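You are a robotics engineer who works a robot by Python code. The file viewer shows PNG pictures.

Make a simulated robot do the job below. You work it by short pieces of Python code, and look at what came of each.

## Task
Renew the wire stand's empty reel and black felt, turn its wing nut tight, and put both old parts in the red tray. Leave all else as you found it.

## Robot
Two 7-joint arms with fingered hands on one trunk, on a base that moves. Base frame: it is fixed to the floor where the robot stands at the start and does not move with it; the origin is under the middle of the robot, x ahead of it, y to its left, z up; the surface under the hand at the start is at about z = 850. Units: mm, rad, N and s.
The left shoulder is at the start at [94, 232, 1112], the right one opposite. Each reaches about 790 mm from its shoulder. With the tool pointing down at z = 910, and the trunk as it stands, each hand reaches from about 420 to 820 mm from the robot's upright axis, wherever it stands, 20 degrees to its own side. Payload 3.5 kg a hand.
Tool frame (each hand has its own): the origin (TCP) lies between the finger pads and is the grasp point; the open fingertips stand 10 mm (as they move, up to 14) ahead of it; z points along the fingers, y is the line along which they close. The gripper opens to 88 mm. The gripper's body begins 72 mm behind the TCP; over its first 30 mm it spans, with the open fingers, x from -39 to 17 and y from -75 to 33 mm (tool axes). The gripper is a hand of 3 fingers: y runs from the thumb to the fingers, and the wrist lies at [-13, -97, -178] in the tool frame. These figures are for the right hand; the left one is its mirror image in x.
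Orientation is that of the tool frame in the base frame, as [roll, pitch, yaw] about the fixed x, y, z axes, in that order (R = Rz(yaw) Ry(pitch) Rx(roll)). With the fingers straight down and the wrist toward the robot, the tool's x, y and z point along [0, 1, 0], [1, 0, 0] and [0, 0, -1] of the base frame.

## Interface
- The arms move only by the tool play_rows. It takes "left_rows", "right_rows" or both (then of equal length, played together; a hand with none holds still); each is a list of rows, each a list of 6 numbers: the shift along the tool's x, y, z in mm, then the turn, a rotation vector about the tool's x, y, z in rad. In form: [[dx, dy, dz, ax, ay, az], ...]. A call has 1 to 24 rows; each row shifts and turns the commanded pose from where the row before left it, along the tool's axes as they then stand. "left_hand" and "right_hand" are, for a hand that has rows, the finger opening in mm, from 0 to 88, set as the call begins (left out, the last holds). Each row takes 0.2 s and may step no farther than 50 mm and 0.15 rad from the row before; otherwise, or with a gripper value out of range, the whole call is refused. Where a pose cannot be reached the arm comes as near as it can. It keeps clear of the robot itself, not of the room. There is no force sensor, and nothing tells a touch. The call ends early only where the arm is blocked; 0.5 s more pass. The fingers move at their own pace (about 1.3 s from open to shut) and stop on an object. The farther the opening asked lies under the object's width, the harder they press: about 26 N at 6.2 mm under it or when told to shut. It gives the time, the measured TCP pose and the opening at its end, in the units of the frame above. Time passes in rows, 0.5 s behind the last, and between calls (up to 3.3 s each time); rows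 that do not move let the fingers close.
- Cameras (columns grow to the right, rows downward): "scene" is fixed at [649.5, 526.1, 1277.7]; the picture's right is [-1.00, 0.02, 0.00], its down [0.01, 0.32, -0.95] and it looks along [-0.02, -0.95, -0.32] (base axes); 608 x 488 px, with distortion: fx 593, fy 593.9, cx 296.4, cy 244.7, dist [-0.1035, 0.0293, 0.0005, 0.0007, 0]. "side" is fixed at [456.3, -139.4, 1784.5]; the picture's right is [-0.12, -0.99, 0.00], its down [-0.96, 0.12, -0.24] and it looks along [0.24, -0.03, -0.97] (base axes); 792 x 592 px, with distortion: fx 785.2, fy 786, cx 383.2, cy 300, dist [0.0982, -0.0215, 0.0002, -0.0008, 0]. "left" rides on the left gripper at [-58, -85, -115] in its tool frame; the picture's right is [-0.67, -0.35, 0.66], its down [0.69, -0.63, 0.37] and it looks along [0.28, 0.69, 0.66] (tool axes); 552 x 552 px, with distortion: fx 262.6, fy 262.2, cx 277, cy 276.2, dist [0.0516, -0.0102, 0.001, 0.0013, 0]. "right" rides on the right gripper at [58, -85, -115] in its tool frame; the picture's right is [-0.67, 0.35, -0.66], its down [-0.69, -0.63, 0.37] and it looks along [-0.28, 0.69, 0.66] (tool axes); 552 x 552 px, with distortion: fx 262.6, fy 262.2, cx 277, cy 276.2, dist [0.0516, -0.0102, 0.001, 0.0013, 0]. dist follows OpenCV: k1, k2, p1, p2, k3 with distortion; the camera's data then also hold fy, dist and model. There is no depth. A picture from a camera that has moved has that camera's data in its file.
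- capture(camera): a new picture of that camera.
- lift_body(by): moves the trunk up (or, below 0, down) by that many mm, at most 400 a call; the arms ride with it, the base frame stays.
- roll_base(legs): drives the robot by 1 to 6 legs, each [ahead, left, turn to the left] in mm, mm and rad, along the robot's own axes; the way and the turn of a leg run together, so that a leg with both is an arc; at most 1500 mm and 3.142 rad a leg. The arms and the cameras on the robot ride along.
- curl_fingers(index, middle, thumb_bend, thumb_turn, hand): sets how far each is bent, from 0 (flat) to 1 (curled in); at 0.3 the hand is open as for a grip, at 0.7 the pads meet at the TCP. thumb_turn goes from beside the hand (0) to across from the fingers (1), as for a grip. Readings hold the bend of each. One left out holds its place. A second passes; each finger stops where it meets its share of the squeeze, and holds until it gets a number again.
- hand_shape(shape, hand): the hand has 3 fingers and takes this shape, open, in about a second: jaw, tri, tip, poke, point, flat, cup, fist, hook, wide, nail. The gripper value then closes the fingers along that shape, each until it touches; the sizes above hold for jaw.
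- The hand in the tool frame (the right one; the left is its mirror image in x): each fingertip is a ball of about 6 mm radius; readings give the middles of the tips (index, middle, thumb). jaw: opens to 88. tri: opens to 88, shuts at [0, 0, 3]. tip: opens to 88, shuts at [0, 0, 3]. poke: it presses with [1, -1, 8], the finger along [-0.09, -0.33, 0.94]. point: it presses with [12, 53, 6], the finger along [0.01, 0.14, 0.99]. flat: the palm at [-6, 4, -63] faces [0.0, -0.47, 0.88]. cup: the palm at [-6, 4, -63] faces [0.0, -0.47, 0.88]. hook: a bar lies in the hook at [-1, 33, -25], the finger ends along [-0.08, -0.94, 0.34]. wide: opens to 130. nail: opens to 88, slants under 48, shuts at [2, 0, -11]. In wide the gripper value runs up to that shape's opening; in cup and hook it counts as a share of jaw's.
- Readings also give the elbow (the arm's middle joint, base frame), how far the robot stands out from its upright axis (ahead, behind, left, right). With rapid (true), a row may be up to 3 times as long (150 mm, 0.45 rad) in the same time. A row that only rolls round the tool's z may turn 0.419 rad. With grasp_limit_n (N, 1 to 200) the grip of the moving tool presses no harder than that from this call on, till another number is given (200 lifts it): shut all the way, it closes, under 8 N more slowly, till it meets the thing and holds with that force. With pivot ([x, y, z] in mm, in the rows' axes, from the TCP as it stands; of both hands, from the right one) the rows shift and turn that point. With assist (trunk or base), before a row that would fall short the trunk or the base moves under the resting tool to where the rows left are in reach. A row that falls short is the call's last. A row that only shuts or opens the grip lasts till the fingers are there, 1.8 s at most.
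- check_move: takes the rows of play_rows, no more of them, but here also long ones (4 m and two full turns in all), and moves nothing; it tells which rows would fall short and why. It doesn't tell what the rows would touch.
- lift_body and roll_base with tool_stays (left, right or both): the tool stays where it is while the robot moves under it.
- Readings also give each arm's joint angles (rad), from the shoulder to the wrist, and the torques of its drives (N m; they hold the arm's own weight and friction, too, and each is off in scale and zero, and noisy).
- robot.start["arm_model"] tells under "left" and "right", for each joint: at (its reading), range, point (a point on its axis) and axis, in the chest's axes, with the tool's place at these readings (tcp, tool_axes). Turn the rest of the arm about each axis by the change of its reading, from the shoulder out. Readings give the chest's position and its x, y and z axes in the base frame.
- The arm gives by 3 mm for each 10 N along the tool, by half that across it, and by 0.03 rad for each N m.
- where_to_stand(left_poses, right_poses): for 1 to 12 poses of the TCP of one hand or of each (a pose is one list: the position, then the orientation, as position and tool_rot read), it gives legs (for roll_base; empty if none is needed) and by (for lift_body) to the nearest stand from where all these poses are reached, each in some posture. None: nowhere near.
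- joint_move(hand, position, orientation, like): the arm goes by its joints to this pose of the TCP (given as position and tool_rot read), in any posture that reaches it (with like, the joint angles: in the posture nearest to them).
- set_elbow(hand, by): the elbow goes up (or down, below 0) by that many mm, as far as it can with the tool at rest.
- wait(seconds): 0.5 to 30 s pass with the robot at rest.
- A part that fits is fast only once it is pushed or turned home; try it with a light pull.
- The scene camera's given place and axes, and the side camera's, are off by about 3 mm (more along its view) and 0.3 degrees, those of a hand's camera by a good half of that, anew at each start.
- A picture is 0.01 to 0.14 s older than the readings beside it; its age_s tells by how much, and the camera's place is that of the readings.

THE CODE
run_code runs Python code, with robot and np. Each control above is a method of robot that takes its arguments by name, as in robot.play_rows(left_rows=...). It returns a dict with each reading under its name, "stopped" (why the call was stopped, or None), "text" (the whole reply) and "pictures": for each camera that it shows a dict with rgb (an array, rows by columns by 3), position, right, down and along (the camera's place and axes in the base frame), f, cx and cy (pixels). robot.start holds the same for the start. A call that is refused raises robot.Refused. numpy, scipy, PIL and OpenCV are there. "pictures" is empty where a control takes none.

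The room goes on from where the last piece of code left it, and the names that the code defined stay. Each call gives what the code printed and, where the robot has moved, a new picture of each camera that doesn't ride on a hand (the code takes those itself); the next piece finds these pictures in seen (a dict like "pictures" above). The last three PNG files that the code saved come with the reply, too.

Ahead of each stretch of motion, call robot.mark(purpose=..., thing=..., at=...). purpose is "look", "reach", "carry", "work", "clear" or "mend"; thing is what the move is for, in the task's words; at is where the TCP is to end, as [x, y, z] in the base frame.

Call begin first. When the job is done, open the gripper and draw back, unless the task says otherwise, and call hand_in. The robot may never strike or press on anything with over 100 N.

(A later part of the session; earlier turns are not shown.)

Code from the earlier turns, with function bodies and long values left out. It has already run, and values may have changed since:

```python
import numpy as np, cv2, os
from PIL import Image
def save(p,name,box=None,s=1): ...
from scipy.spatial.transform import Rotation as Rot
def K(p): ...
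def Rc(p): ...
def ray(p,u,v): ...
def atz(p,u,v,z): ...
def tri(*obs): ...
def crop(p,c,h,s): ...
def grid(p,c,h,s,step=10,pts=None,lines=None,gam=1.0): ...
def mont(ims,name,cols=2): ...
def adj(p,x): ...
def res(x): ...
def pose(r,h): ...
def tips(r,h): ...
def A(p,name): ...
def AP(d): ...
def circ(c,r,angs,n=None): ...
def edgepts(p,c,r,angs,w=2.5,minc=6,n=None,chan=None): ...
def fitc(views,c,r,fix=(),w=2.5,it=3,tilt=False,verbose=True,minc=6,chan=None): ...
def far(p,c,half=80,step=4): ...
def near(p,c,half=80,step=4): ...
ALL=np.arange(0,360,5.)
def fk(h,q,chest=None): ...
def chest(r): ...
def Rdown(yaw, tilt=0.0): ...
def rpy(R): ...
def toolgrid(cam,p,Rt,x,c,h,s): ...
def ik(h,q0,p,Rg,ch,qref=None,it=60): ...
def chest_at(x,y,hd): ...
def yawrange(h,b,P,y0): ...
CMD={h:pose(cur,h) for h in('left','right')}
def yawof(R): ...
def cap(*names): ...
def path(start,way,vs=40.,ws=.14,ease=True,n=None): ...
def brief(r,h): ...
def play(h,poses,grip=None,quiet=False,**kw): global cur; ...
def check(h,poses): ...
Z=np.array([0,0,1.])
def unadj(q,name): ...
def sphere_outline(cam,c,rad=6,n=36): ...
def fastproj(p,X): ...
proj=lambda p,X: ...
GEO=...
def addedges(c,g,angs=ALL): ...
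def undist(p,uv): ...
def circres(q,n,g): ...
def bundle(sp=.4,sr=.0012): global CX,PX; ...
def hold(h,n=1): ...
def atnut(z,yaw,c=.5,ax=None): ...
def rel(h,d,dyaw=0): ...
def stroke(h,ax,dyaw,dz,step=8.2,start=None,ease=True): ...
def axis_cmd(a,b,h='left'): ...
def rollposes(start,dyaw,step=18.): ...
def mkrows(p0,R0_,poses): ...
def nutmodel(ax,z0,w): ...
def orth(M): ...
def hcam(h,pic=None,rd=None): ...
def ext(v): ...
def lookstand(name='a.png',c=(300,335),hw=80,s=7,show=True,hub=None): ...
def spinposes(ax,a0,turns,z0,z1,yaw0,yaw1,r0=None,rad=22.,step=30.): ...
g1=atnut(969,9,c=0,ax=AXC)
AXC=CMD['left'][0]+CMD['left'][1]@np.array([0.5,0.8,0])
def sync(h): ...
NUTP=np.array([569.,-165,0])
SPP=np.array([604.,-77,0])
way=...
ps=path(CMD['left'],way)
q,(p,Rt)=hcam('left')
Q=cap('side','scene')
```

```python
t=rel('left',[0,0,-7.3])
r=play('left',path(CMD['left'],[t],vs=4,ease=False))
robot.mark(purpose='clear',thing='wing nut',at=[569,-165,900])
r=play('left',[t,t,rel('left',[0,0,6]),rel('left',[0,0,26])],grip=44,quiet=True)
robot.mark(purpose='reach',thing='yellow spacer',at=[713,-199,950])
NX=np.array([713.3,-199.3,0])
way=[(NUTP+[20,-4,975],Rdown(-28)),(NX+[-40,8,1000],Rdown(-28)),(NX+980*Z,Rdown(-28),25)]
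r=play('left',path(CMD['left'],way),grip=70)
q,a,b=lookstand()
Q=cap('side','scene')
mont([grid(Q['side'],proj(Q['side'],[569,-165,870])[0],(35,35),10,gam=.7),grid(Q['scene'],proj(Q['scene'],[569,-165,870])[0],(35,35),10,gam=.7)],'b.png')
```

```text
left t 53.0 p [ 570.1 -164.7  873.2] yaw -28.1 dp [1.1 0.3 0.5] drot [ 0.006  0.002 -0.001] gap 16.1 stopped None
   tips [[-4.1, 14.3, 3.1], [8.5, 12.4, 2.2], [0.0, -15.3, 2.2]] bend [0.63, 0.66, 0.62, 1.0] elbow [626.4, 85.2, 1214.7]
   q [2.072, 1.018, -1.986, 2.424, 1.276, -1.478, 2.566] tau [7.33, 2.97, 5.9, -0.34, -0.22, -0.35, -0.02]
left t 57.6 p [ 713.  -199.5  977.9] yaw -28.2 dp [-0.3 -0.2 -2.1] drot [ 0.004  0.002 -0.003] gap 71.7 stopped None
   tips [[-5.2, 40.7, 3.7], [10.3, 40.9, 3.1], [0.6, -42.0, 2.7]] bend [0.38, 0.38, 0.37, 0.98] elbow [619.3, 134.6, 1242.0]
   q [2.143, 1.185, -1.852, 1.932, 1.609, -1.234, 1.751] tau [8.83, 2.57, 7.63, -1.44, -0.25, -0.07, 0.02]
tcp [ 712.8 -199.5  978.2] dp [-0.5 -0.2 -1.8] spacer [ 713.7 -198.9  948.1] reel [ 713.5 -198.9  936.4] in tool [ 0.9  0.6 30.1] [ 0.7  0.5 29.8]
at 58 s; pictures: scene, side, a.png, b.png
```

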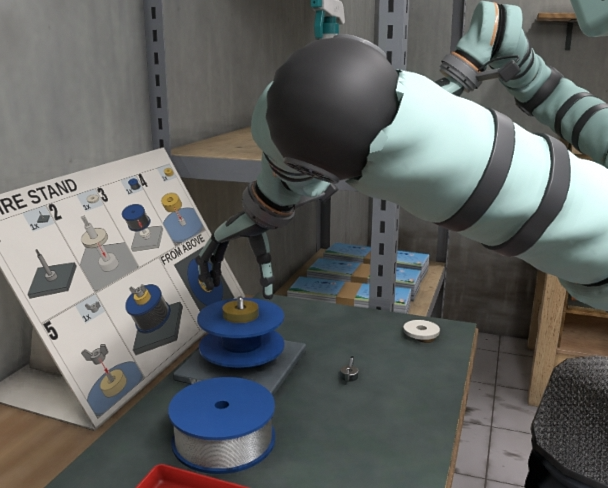

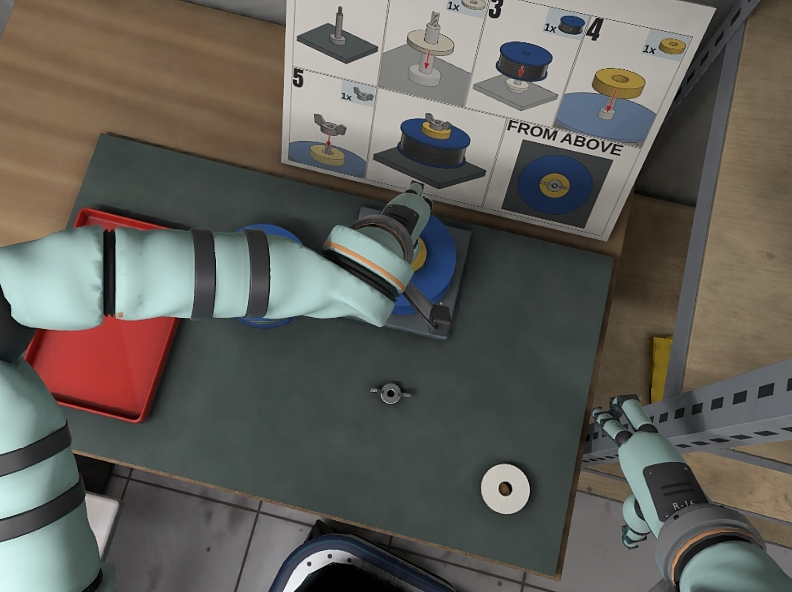

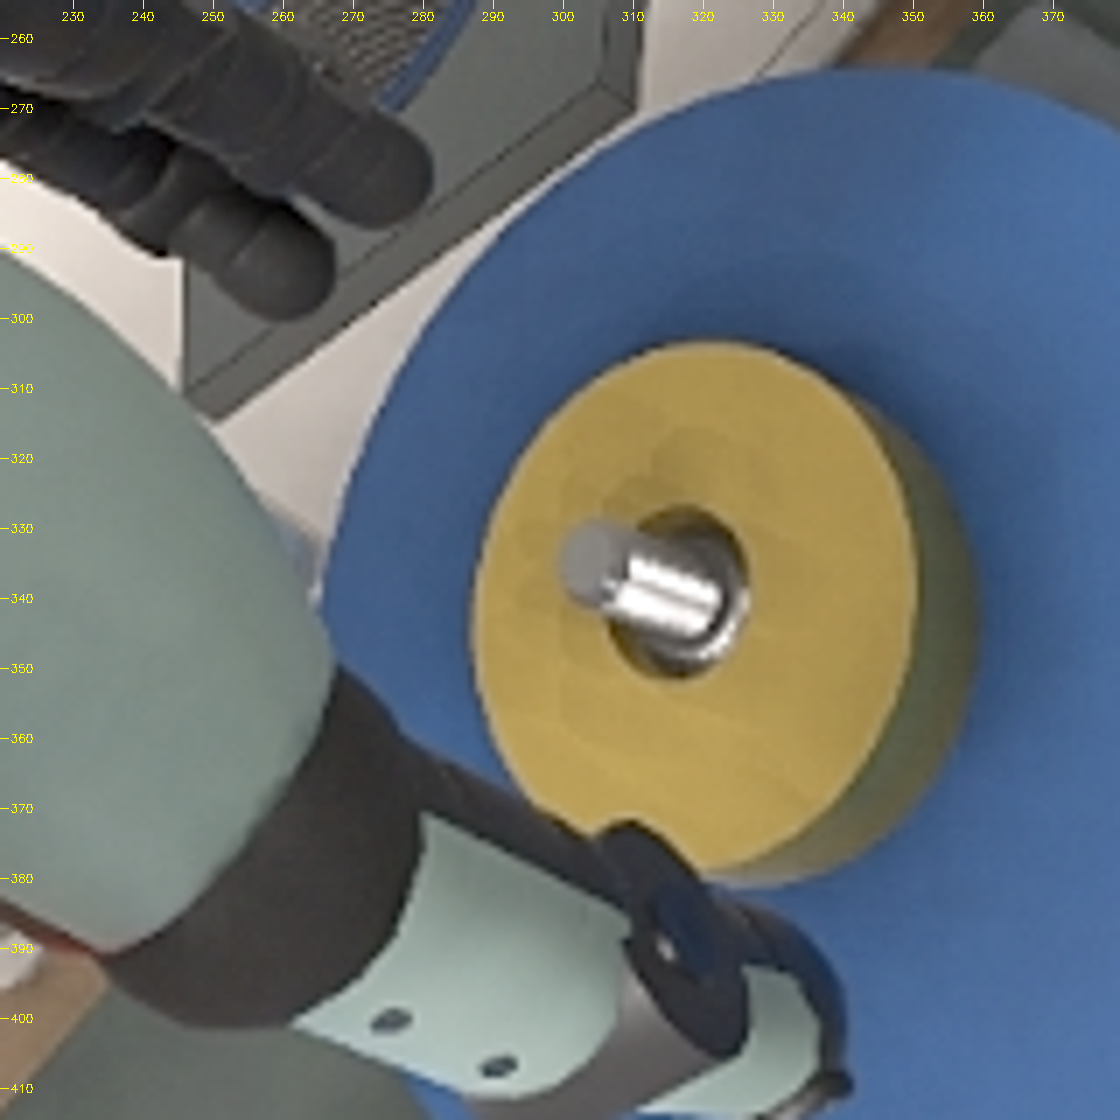

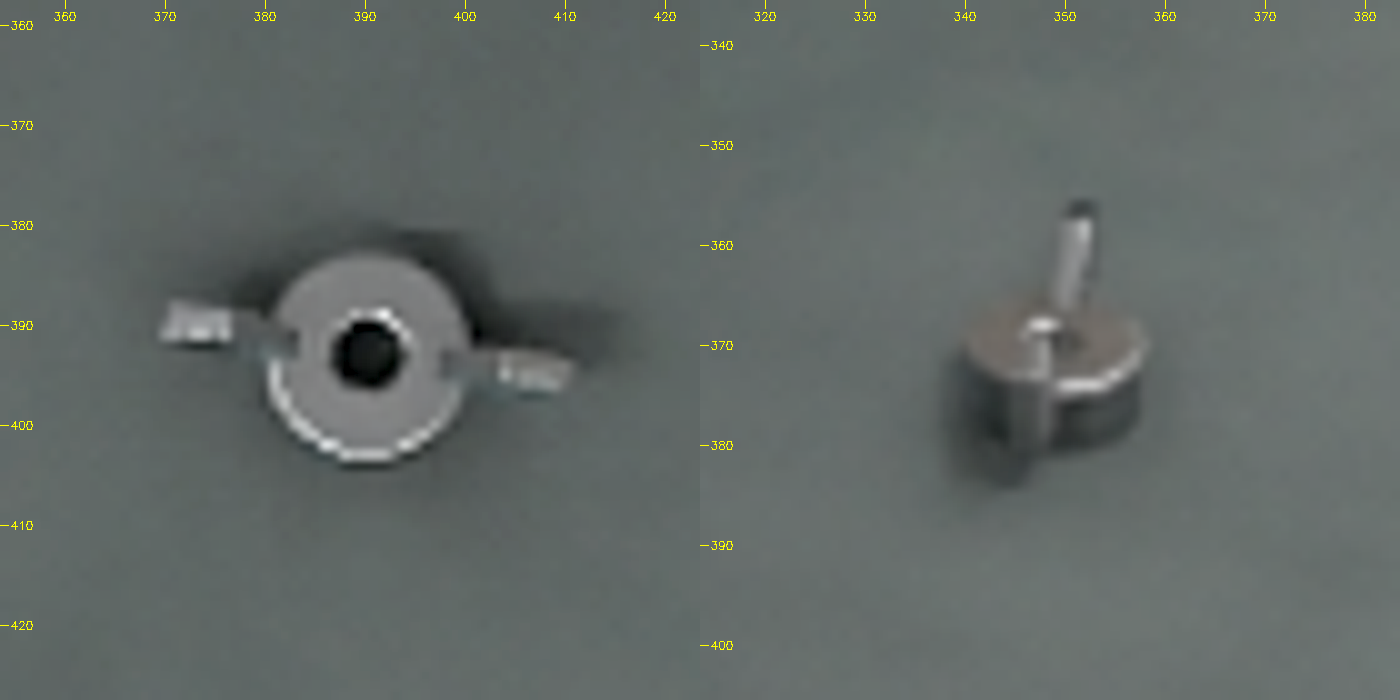

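```python
p,Rr=CMD['left']
t=(p+Rr@np.array([-0.5,0.8,0])-30.2*Z,Rr)
r=play('left',path(CMD['left'],[t],vs=12),quiet=True)
r=play('left',[t],grip=40)
q,a,b=lookstand()
```

```text
left t 60.4 p [ 713.7 -199.4  949.8] yaw -28.1 dp [-0.1  0.7  0. ] drot [ 0.005  0.001 -0.001] gap 39.2 stopped None
   tips [[-5.6, 25.0, 3.8], [8.9, 24.7, 3.3], [0.1, -27.9, 3.6]] bend [0.53, 0.53, 0.52, 1.0] elbow [621.8, 126.7, 1224.8]
   q [2.08, 1.166, -1.862, 1.943, 1.513, -1.203, 1.803] tau [9.28, 2.23, 7.94, -1.49, -0.07, 0.0, 0.03]
tcp [ 713.2 -200.   949.4] dp [-0.6  0.1 -0.4] spacer [ 714.  -199.5  949.5] reel [ 713.6 -199.4  937.6] in tool [ 0.8  0.5 -0.2] [ 0.7  0.1 -0.3]
at 60 s; pictures: scene, side, a.png
```

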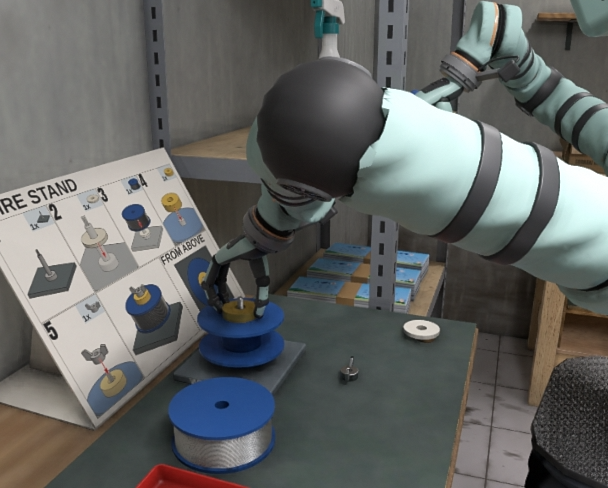

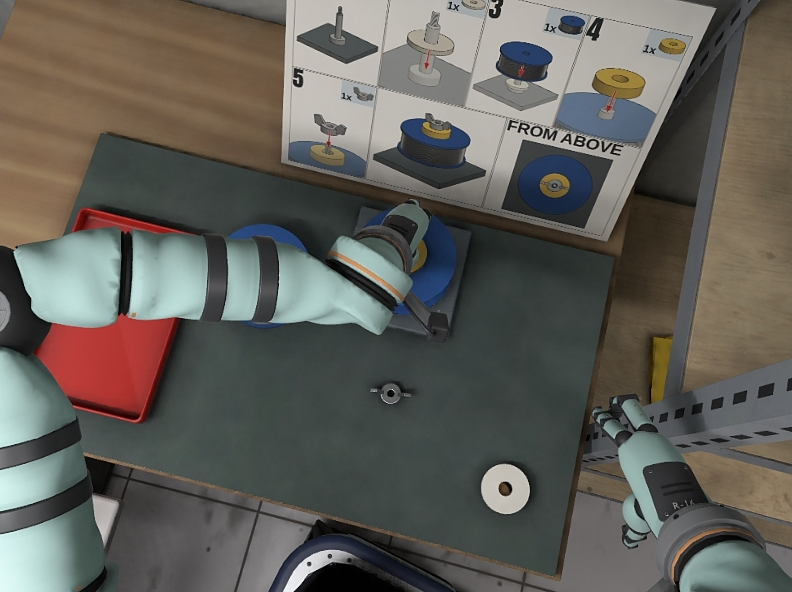

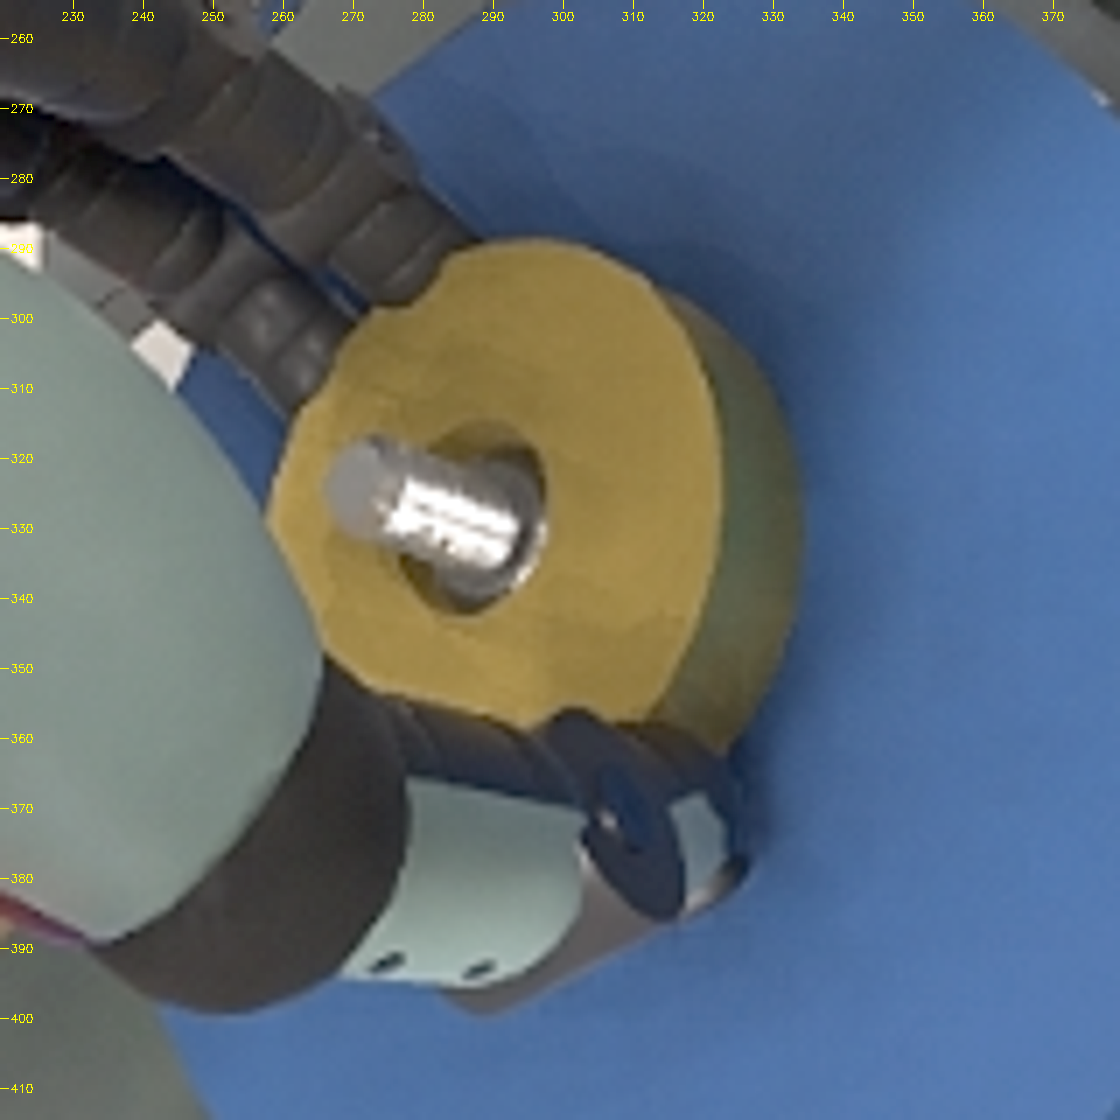

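```python
SPP=np.array([542.,-243,0])
p,Rr=CMD['left']
robot.mark(purpose='carry',thing='yellow spacer',at=[542,-243,874])
way=[(p+34*Z,Rr,11),(np.array([665,-208,992.]),Rdown(-28)),(SPP+[22,6,965],Rdown(-28)),(SPP+905*Z,Rdown(-28)),(SPP+881*Z,Rdown(-28),14)]
ps=path(CMD['left'],way)
c=check('left',ps+[(SPP+872*Z,Rdown(-28))])
assert 'fall short' not in c['text']
r=play('left',ps)
q,(p,Rt)=hcam('left'); print(p)
a=fitc([(q,ALL)],p+Rt@np.array([.8,.5,0]),24.04,fix=('r',),w=4,tilt=True); print(Rt.T@(a[:3]-p))
save(q,'a.png',None,2)
```

```text
every row is in reach
left fingertips at the last pose, as now bent (base frame): [[561.0, -258.0, 868.0], [568.0, -246.0, 868.0], [517.0, -229.0, 868.0]]
left t 63.7 p [ 541.8 -241.8  880.6] yaw -27.9 dp [-0.2  1.2 -0.4] drot [ 0.006 -0.002  0.002] gap 40.4 stopped None
   tips [[-5.6, 25.0, 3.8], [8.9, 25.6, 3.4], [-0.5, -28.6, 2.4]] bend [0.52, 0.53, 0.51, 1.0] elbow [597.2, -3.2, 1234.1]
   q [2.147, 0.717, -1.948, 2.204, 1.428, -1.442, 2.613] tau [9.01, 4.66, 6.82, -1.0, -0.26, -0.41, -0.04]
[ 541.259 -242.346  879.318]
[ 543.84 -242.01  874.9    24.04] [-0.026  0.018] n [50] mad 0.16
[1.471 2.129 4.425]
at 64 s; pictures: scene, side, a.png
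```

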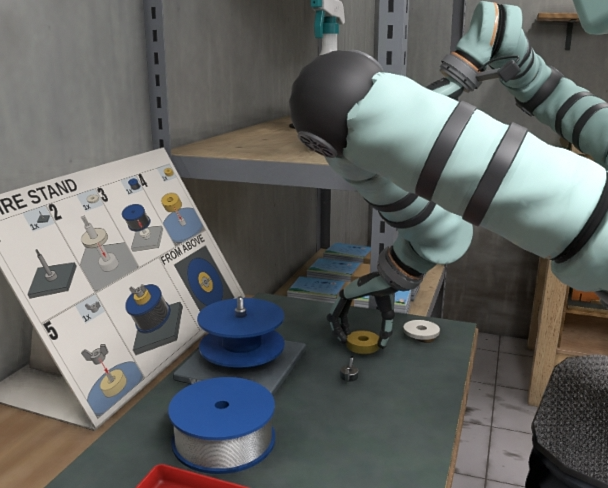

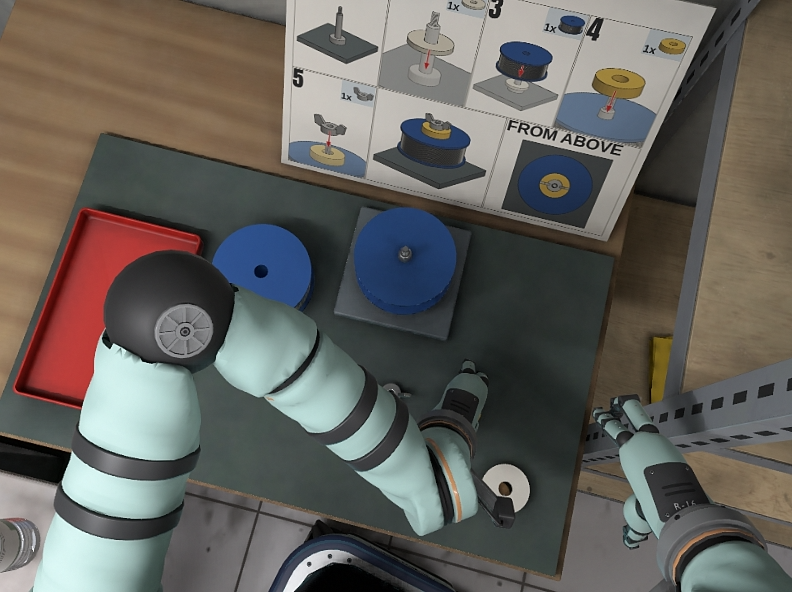

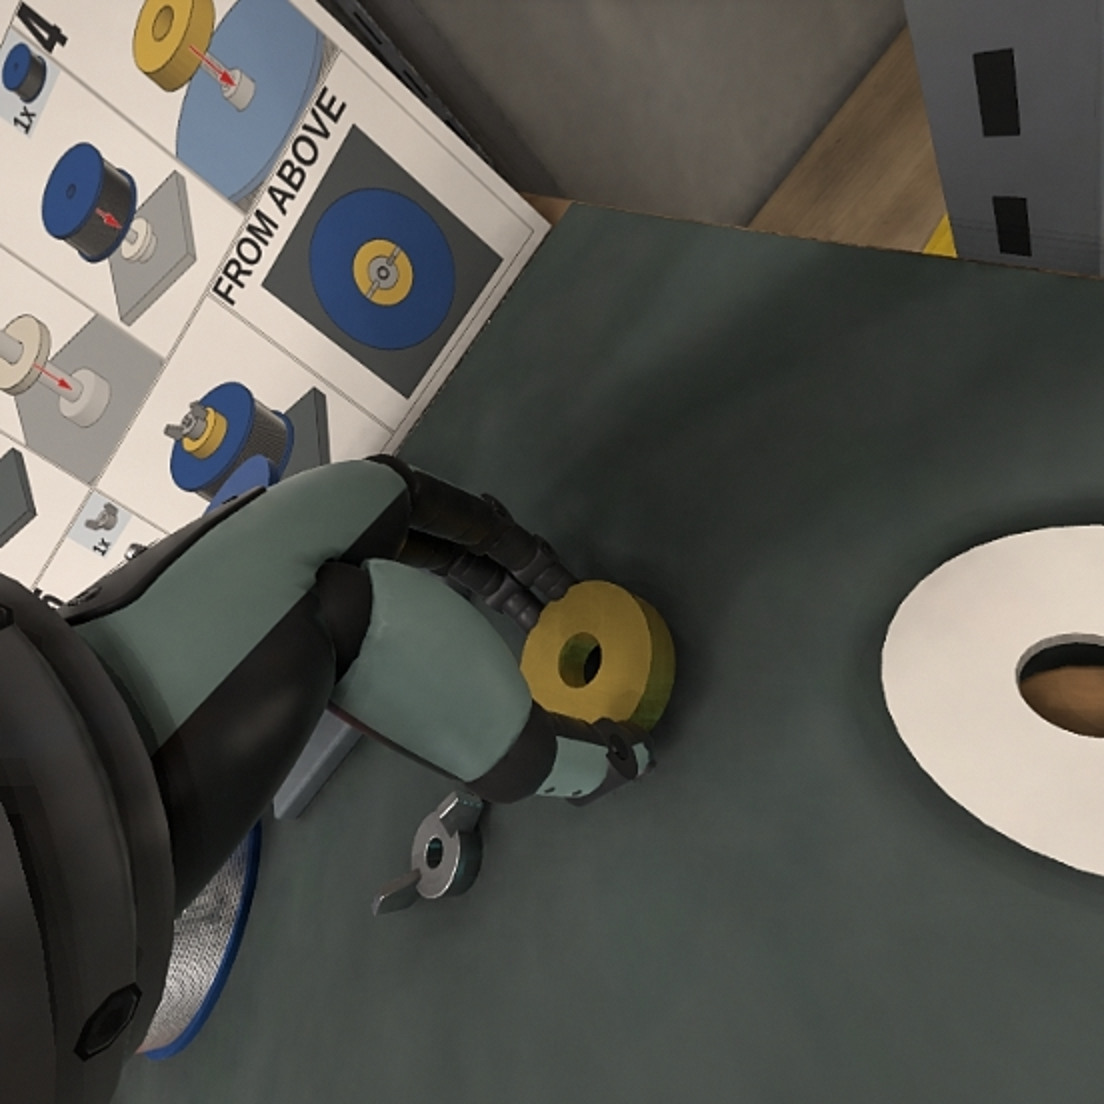

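```python
Q=cap('scene')
s1=fitc([(q,ALL),(Q['scene'],ALL)],a[:3],24.04,fix=('r',),w=3,tilt=True)
hh=fitc([(q,ALL)],s1[:3],7.5,fix=('r',),w=4); print(Rt.T@(s1[:3]-p))
nh=fitc([(q,ALL),(Q['scene'],ALL)],(569,-165,871.3),11.9,fix=('r',),w=4)
mont([grid(q,(297,330),(45,45),7,gam=.6,pts=proj(q,circ(s1[:3],24,ALL,s1[4:]))),grid(Q['scene'],proj(Q['scene'],s1[:3])[0],(35,35),9,gam=.7,pts=proj(Q['scene'],circ([s1[0],s1[1],861.6],24,ALL)))],'b.png')
```

```text
[ 540.51 -241.81  879.     24.04] [ 0.014 -0.   ] n [50, 70] mad 0.16
[ 534.65 -242.74  885.6     7.5 ]  n [72] mad 0.04
[ 0.12  -0.906  0.323]
[ 568.5  -165.03  871.8    11.9 ]  n [65, 53] mad 0.19
at 64 s; pictures: b.png
```

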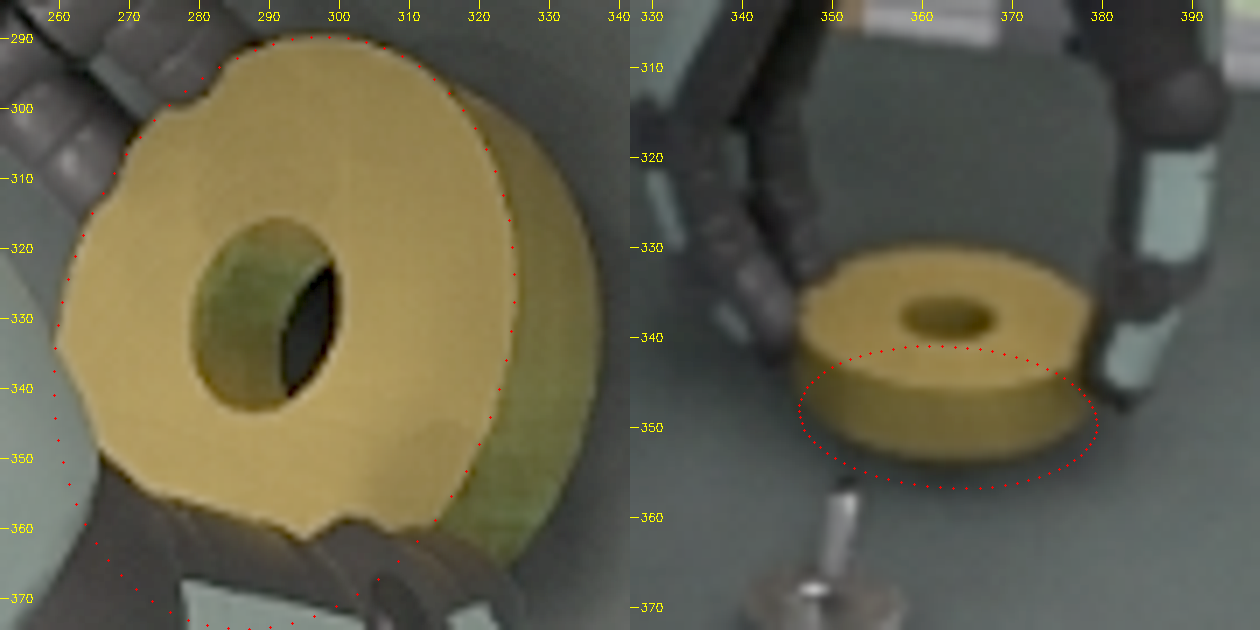

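```python
t=rel('left',[0,0,-6.0])
r=play('left',path(CMD['left'],[t],vs=3,ease=False))
robot.mark(purpose='clear',thing='yellow spacer',at=[542,-243,900])
cur=robot.hand_shape(shape='wide',hand='left'); brief(cur,'left')
robot.mark(purpose='reach',thing='empty reel',at=[713,-199,925])
way=[(SPP+900*Z,Rdown(-28),20),(SPP+[10,3,975],Rdown(-28)),(NX+[-50,-8,990],Rdown(-24)),(NX+965*Z,Rdown(-22),25)]
r=play('left',path(CMD['left'],way))
q,(p,Rt)=hcam('left'); print(p)
b=fitc([(q,ALL)],GEO['or'][:3],GEO['or'][3],fix=('r',),w=4); print(Rt.T@(b[:3]-p))
save(q,'a.png',None,2)
Q=cap('scene')
Image.fromarray(toolgrid(Q['scene'],p,Rt,0,(245,290),(85,85),6)).save('b.png')
```

```text
left t 64.6 p [ 542.2 -241.4  874. ] yaw -27.9 dp [ 0.2  1.6 -1. ] drot [ 0.006 -0.002  0.002] gap 40.4 stopped None
   tips [[-5.6, 25.0, 3.8], [8.9, 25.6, 3.4], [-1.5, -29.1, 2.4]] bend [0.52, 0.53, 0.5, 1.0] elbow [600.0, -4.2, 1229.4]
   q [2.135, 0.712, -1.953, 2.204, 1.412, -1.443, 2.625] tau [8.35, 4.68, 5.96, -1.03, -0.17, -0.22, -0.04]
left t 65.5 p [ 541.3 -241.5  874.4] yaw -27.9 dp [-0.7  1.5 -0.6] drot [ 0.006 -0.002  0.002] gap 127.6 stopped None
   tips [[-4.7, 68.9, -11.3], [10.1, 69.2, -10.3], [1.2, -68.8, -10.4]] bend [0.15, 0.17, 0.0, 1.0] elbow [600.0, -4.2, 1229.4]
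   q [2.135, 0.71, -1.955, 2.203, 1.41, -1.443, 2.627] tau [8.38, 4.37, 6.67, -0.6, -0.13, -0.33, -0.04]
left t 68.6 p [ 711.9 -198.8  965.2] yaw -21.9 dp [-1.4  0.5  0.2] drot [ 0.008 -0.004  0.001] gap 129.1 stopped None
   tips [[-4.9, 69.9, -12.5], [10.0, 71.5, -11.0], [0.3, -70.0, -12.1]] bend [0.13, 0.15, 0.0, 1.0] elbow [616.4, 123.2, 1241.7]
   q [2.136, 1.14, -1.887, 1.936, 1.583, -1.288, 1.922] tau [8.68, 1.86, 7.61, -1.74, -0.17, -0.18, 0.06]
[ 712.061 -199.257  965.037]
[ 713.28 -199.43  937.63   58.01]  n [56] mad 0.11
[ 0.054  1.189 27.413]
at 69 s; pictures: scene, side, a.png, b.png
```

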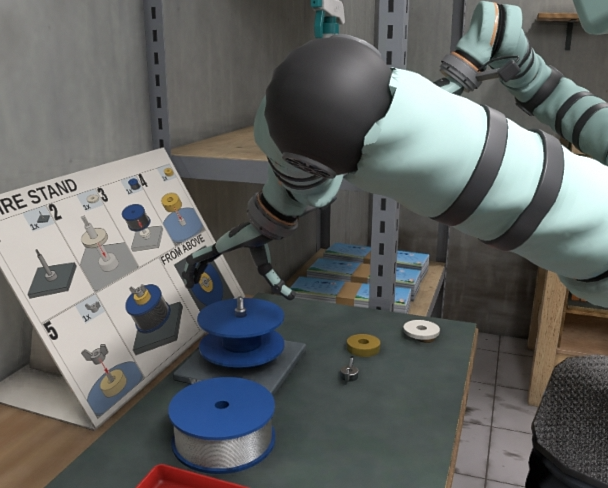

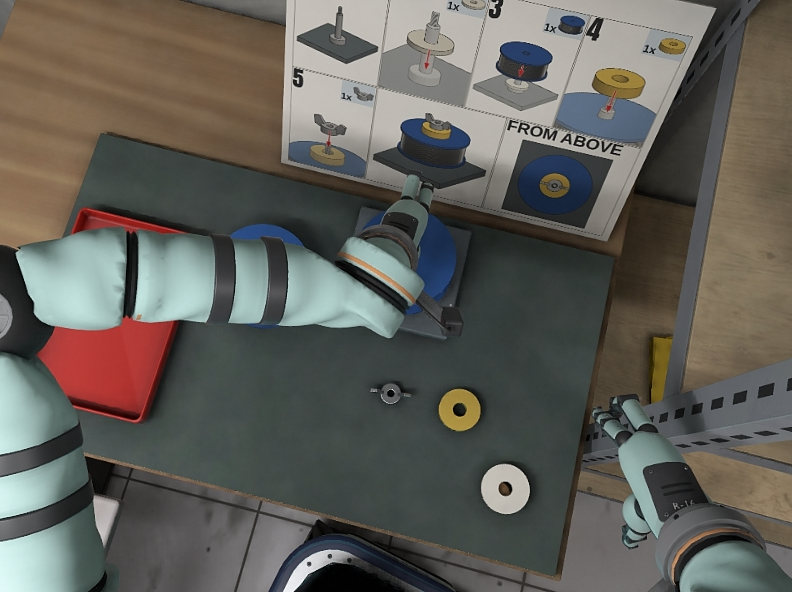

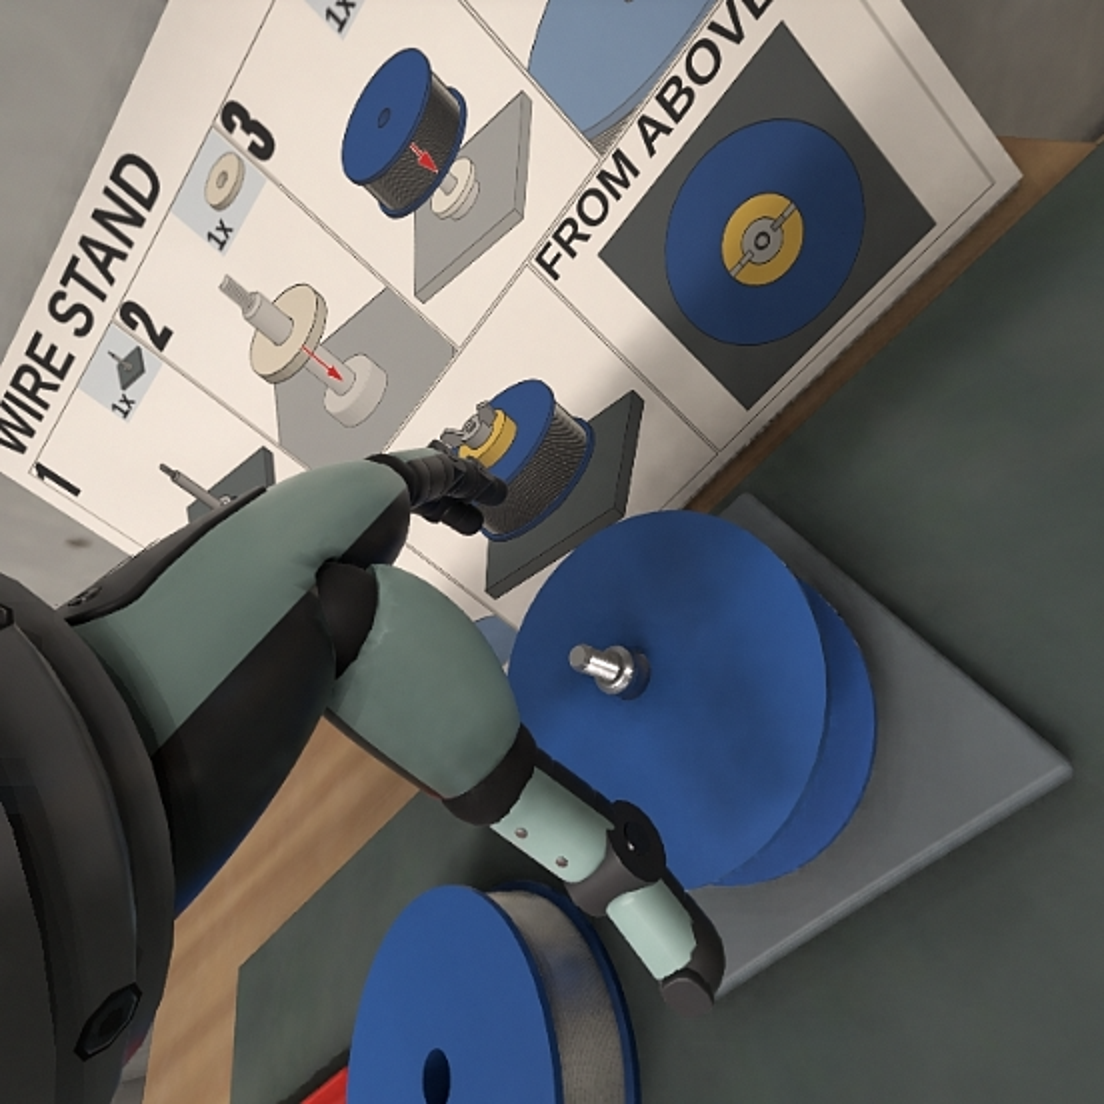

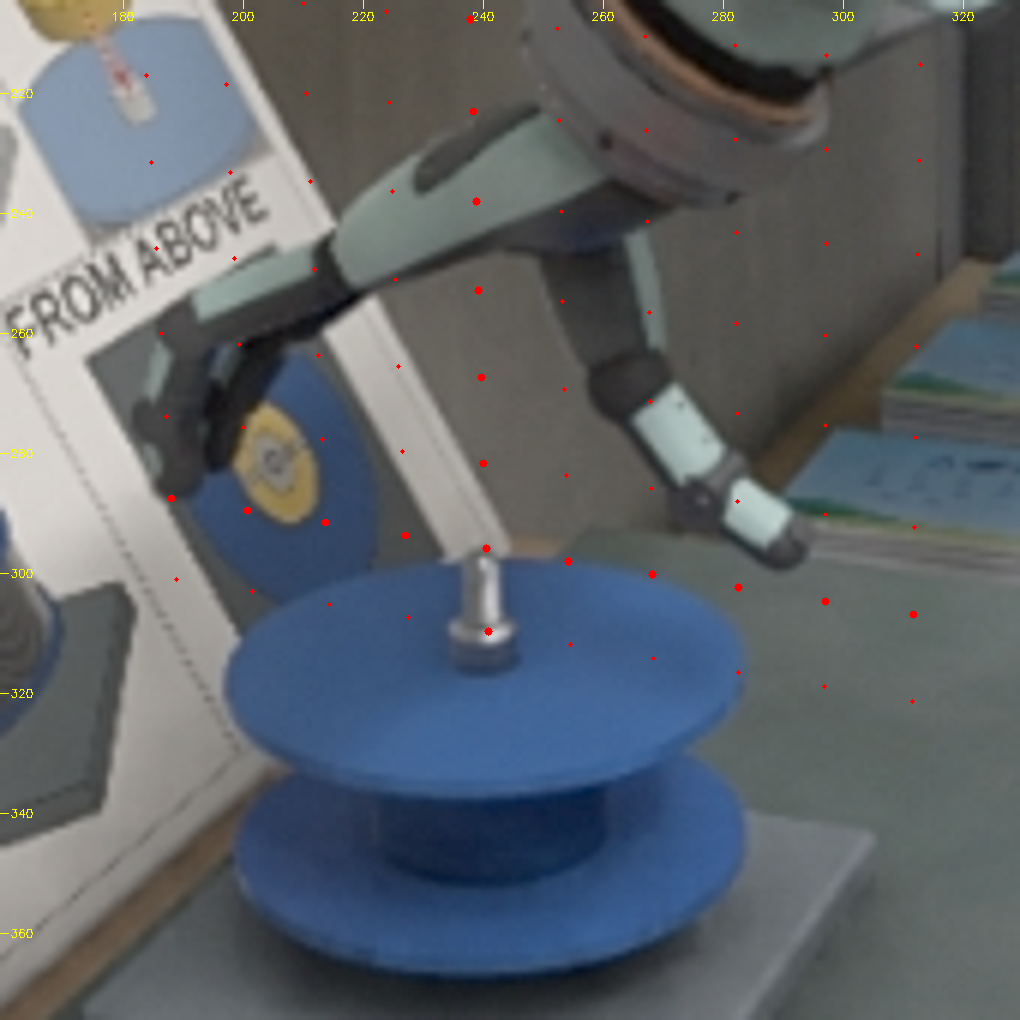

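```python
def Rtilt(yaw,tx=0,ty=0): return Rdown(yaw)@Rot.from_euler('y',ty,degrees=True).as_matrix()@Rot.from_euler('x',tx,degrees=True).as_matrix()
def reelpose(c,yaw,cy,zt,tx=8,cx=1.5):
    """c: centre of the reel's top; it lies at (cx,cy,zt) in the levelled tool frame"""
    return (np.array(c,float)-Rdown(yaw)@np.array([cx,cy,zt]),Rtilt(yaw,tx))
CMD['left']=(p,Rt)
C=b[:3].copy()
way=[(*reelpose(C,-22,3.5,12),12),(*reelpose(C,-22,3.5,-10.5),10),(*reelpose(C,-22,9.0,-10.5),4)]
r=play('left',path(CMD['left'],way))
def lookreel(C,name='a.png',sc_c=None,h='left',tilt=False):
    q,(p,Rt)=hcam(h); Q=cap('scene')
    b=fitc([(q,ALL)],C,58.01,fix=('r',),w=5,tilt=tilt); yaw=yawof(Rt)
    print('tcp',np.round(p,1),'dp',np.round(p-CMD[h][0],1),'reel in levelled tool',np.round(Rdown(yaw).T@(b[:3]-p),1))
    b2=fitc([(q,ALL),(Q['scene'],ALL)],b[:3],58.01,fix=('r',),w=3,tilt=True)
    tp=tips(cur,h); print('tips radial',np.round(np.hypot(*(tp[:,:2]-b[:2]).T),1),'below top',np.round(b[2]-tp[:,2],1))
    save(q,name,None,2)
    Image.fromarray(grid(Q['scene'],proj(Q['scene'],b[:3])[0],(75,65),7,gam=.7,pts=proj(Q['scene'],tp))).save('b.png')
    return q,b,b2
q,b,b2=lookreel(C)
```

```text
left t 70.2 p [ 704.7 -197.1  927.1] yaw -22.1 dp [ 0.3  0.3 -0. ] drot [-0.004 -0.002 -0.001] gap 129.2 stopped None
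   tips [[-5.2, 71.2, -12.4], [10.0, 71.5, -11.0], [0.3, -70.0, -12.1]] bend [0.13, 0.15, 0.0, 1.0] elbow [624.0, 109.7, 1224.3]
   q [2.058, 1.103, -1.881, 1.868, 1.669, -1.236, 1.831] tau [9.68, 2.31, 7.88, -1.65, 0.0, -0.06, -0.07]
[ 713.82 -199.72  937.46   58.01]  n [52] mad 0.14
tcp [ 705.2 -198.   926.5] dp [ 0.8 -0.6 -0.6] reel in levelled tool [  1.7   8.6 -10.9]
[ 713.8  -199.66  937.41   58.01] [-0.001  0.002] n [52, 43] mad 0.21
tips radial [63.1 63.5 77.1] below top [  7.8   9.2 -11.2]
at 70 s; pictures: scene, side, a.png, b.png
```

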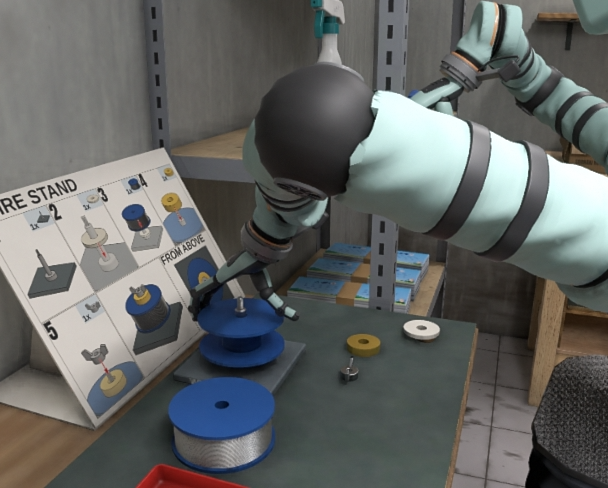

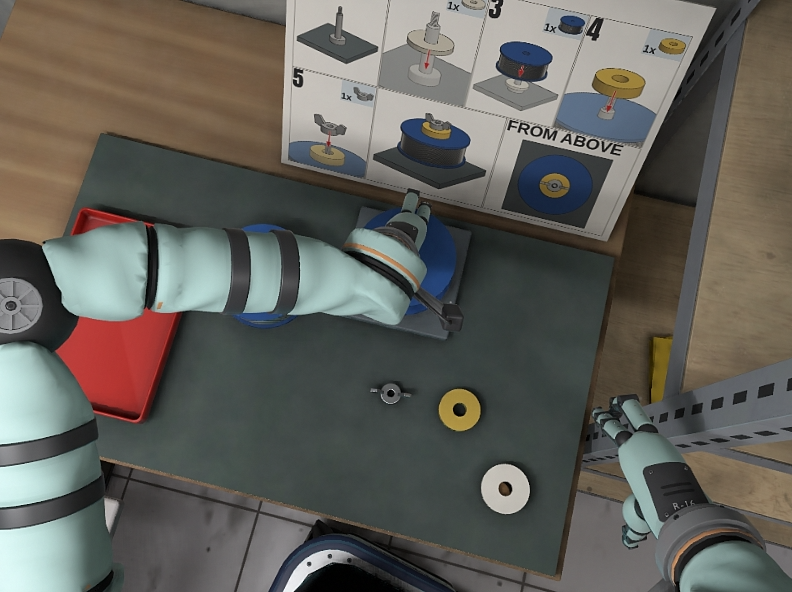

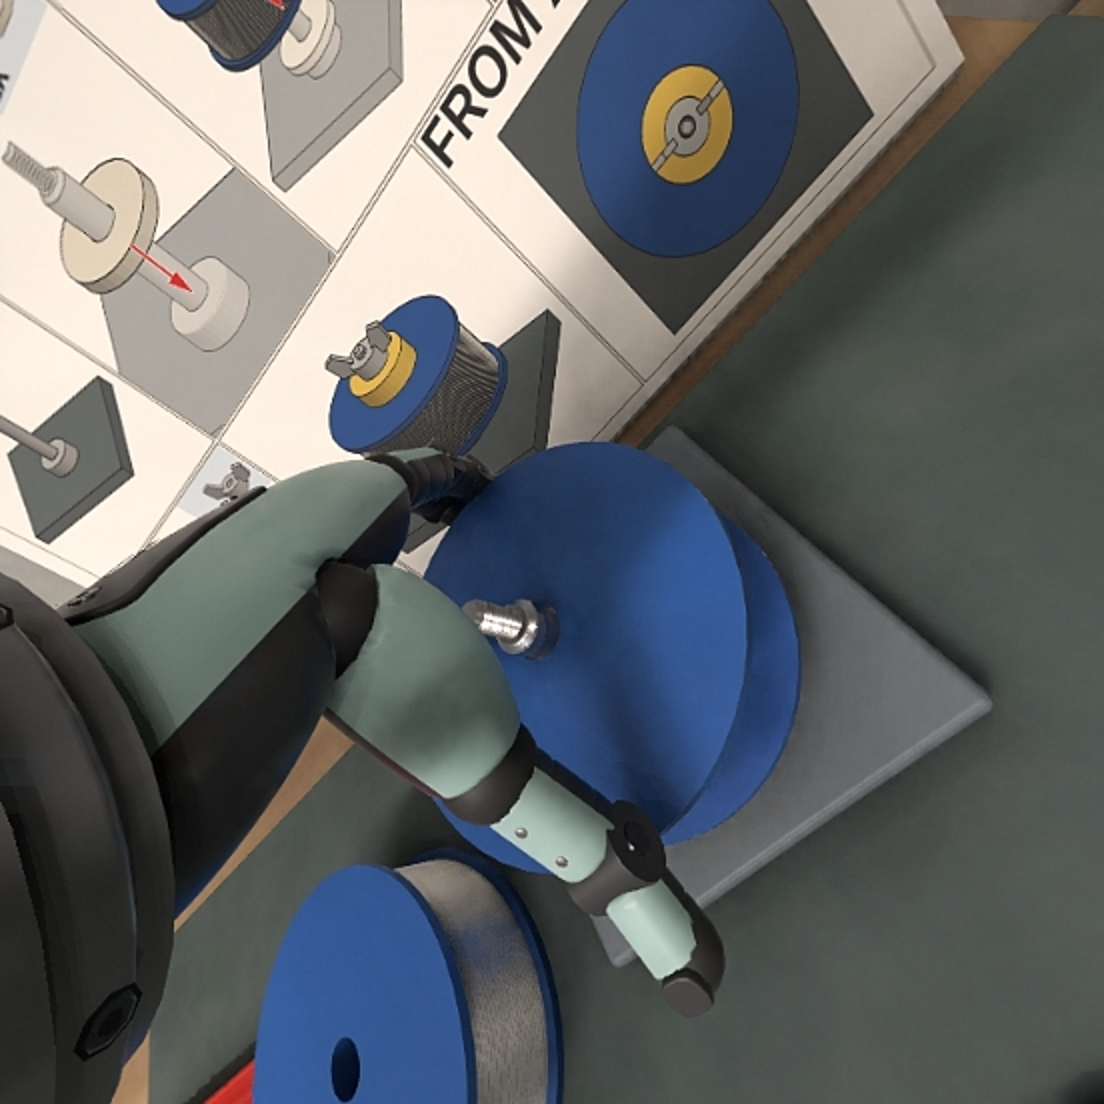

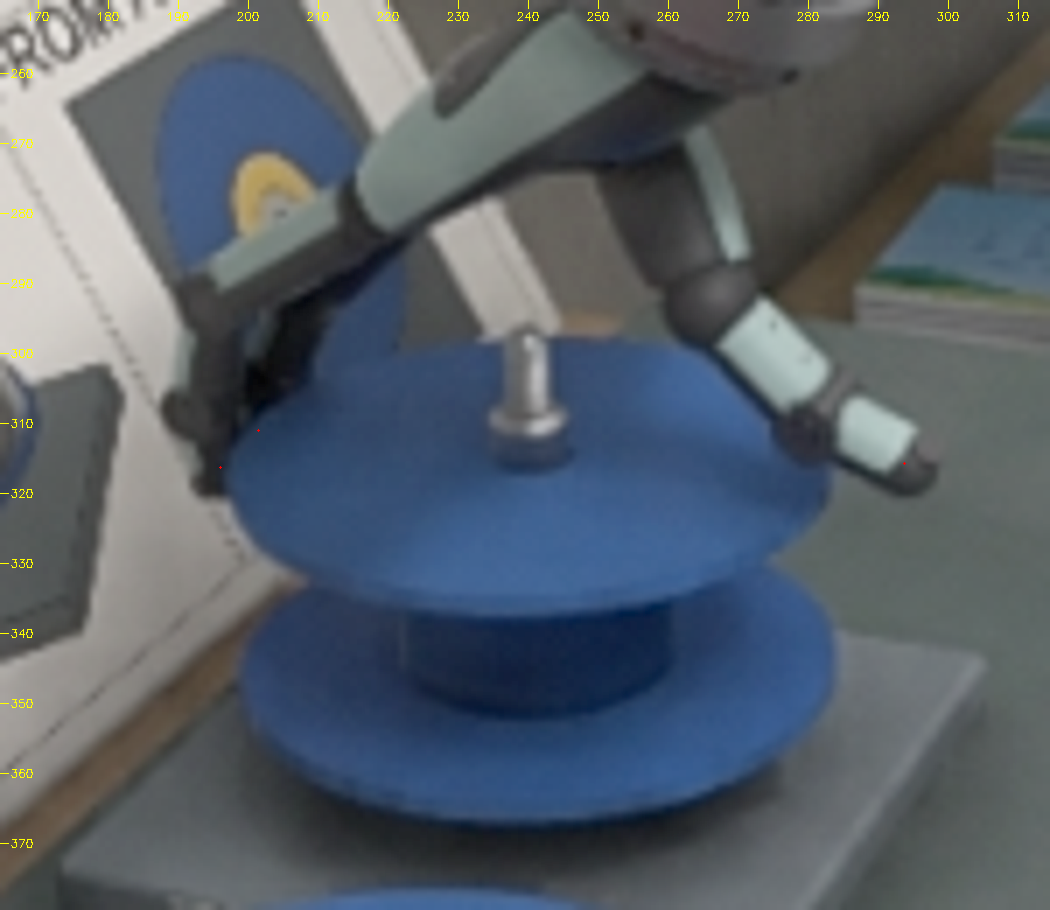

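```python
cur=robot.curl_fingers(thumb_bend=0.5,hand='left'); brief(cur,'left')
q,b,b2=lookreel(C)
```

```text
left t 71.4 p [ 702.5 -195.8  928.1] yaw -21.9 dp [-1.9  1.6  1. ] drot [0.001 0.005 0.001] gap 109.2 stopped None
   tips [[-6.5, 72.0, -13.7], [10.0, 71.5, -11.0], [12.8, -49.5, -3.7]] bend [0.11, 0.15, 0.0, 1.0] elbow [623.9, 108.6, 1225.3]
   q [2.059, 1.1, -1.881, 1.864, 1.681, -1.237, 1.824] tau [8.86, 3.86, 6.51, -3.24, -1.17, -0.41, 0.02]
[ 715.11 -198.82  937.17   58.01]  n [54] mad 0.13
tcp [ 702.7 -197.2  927.7] dp [-1.7  0.2  0.6] reel in levelled tool [ 3.2 12.1 -9.5]
[ 714.93 -198.8   937.35   58.01] [0.005 0.005] n [55, 43] mad 0.24
tips radial [61.  60.1 62.2] below top [ 5.9  8.5 -1.7]
at 71 s; pictures: scene, side, a.png, b.png
```

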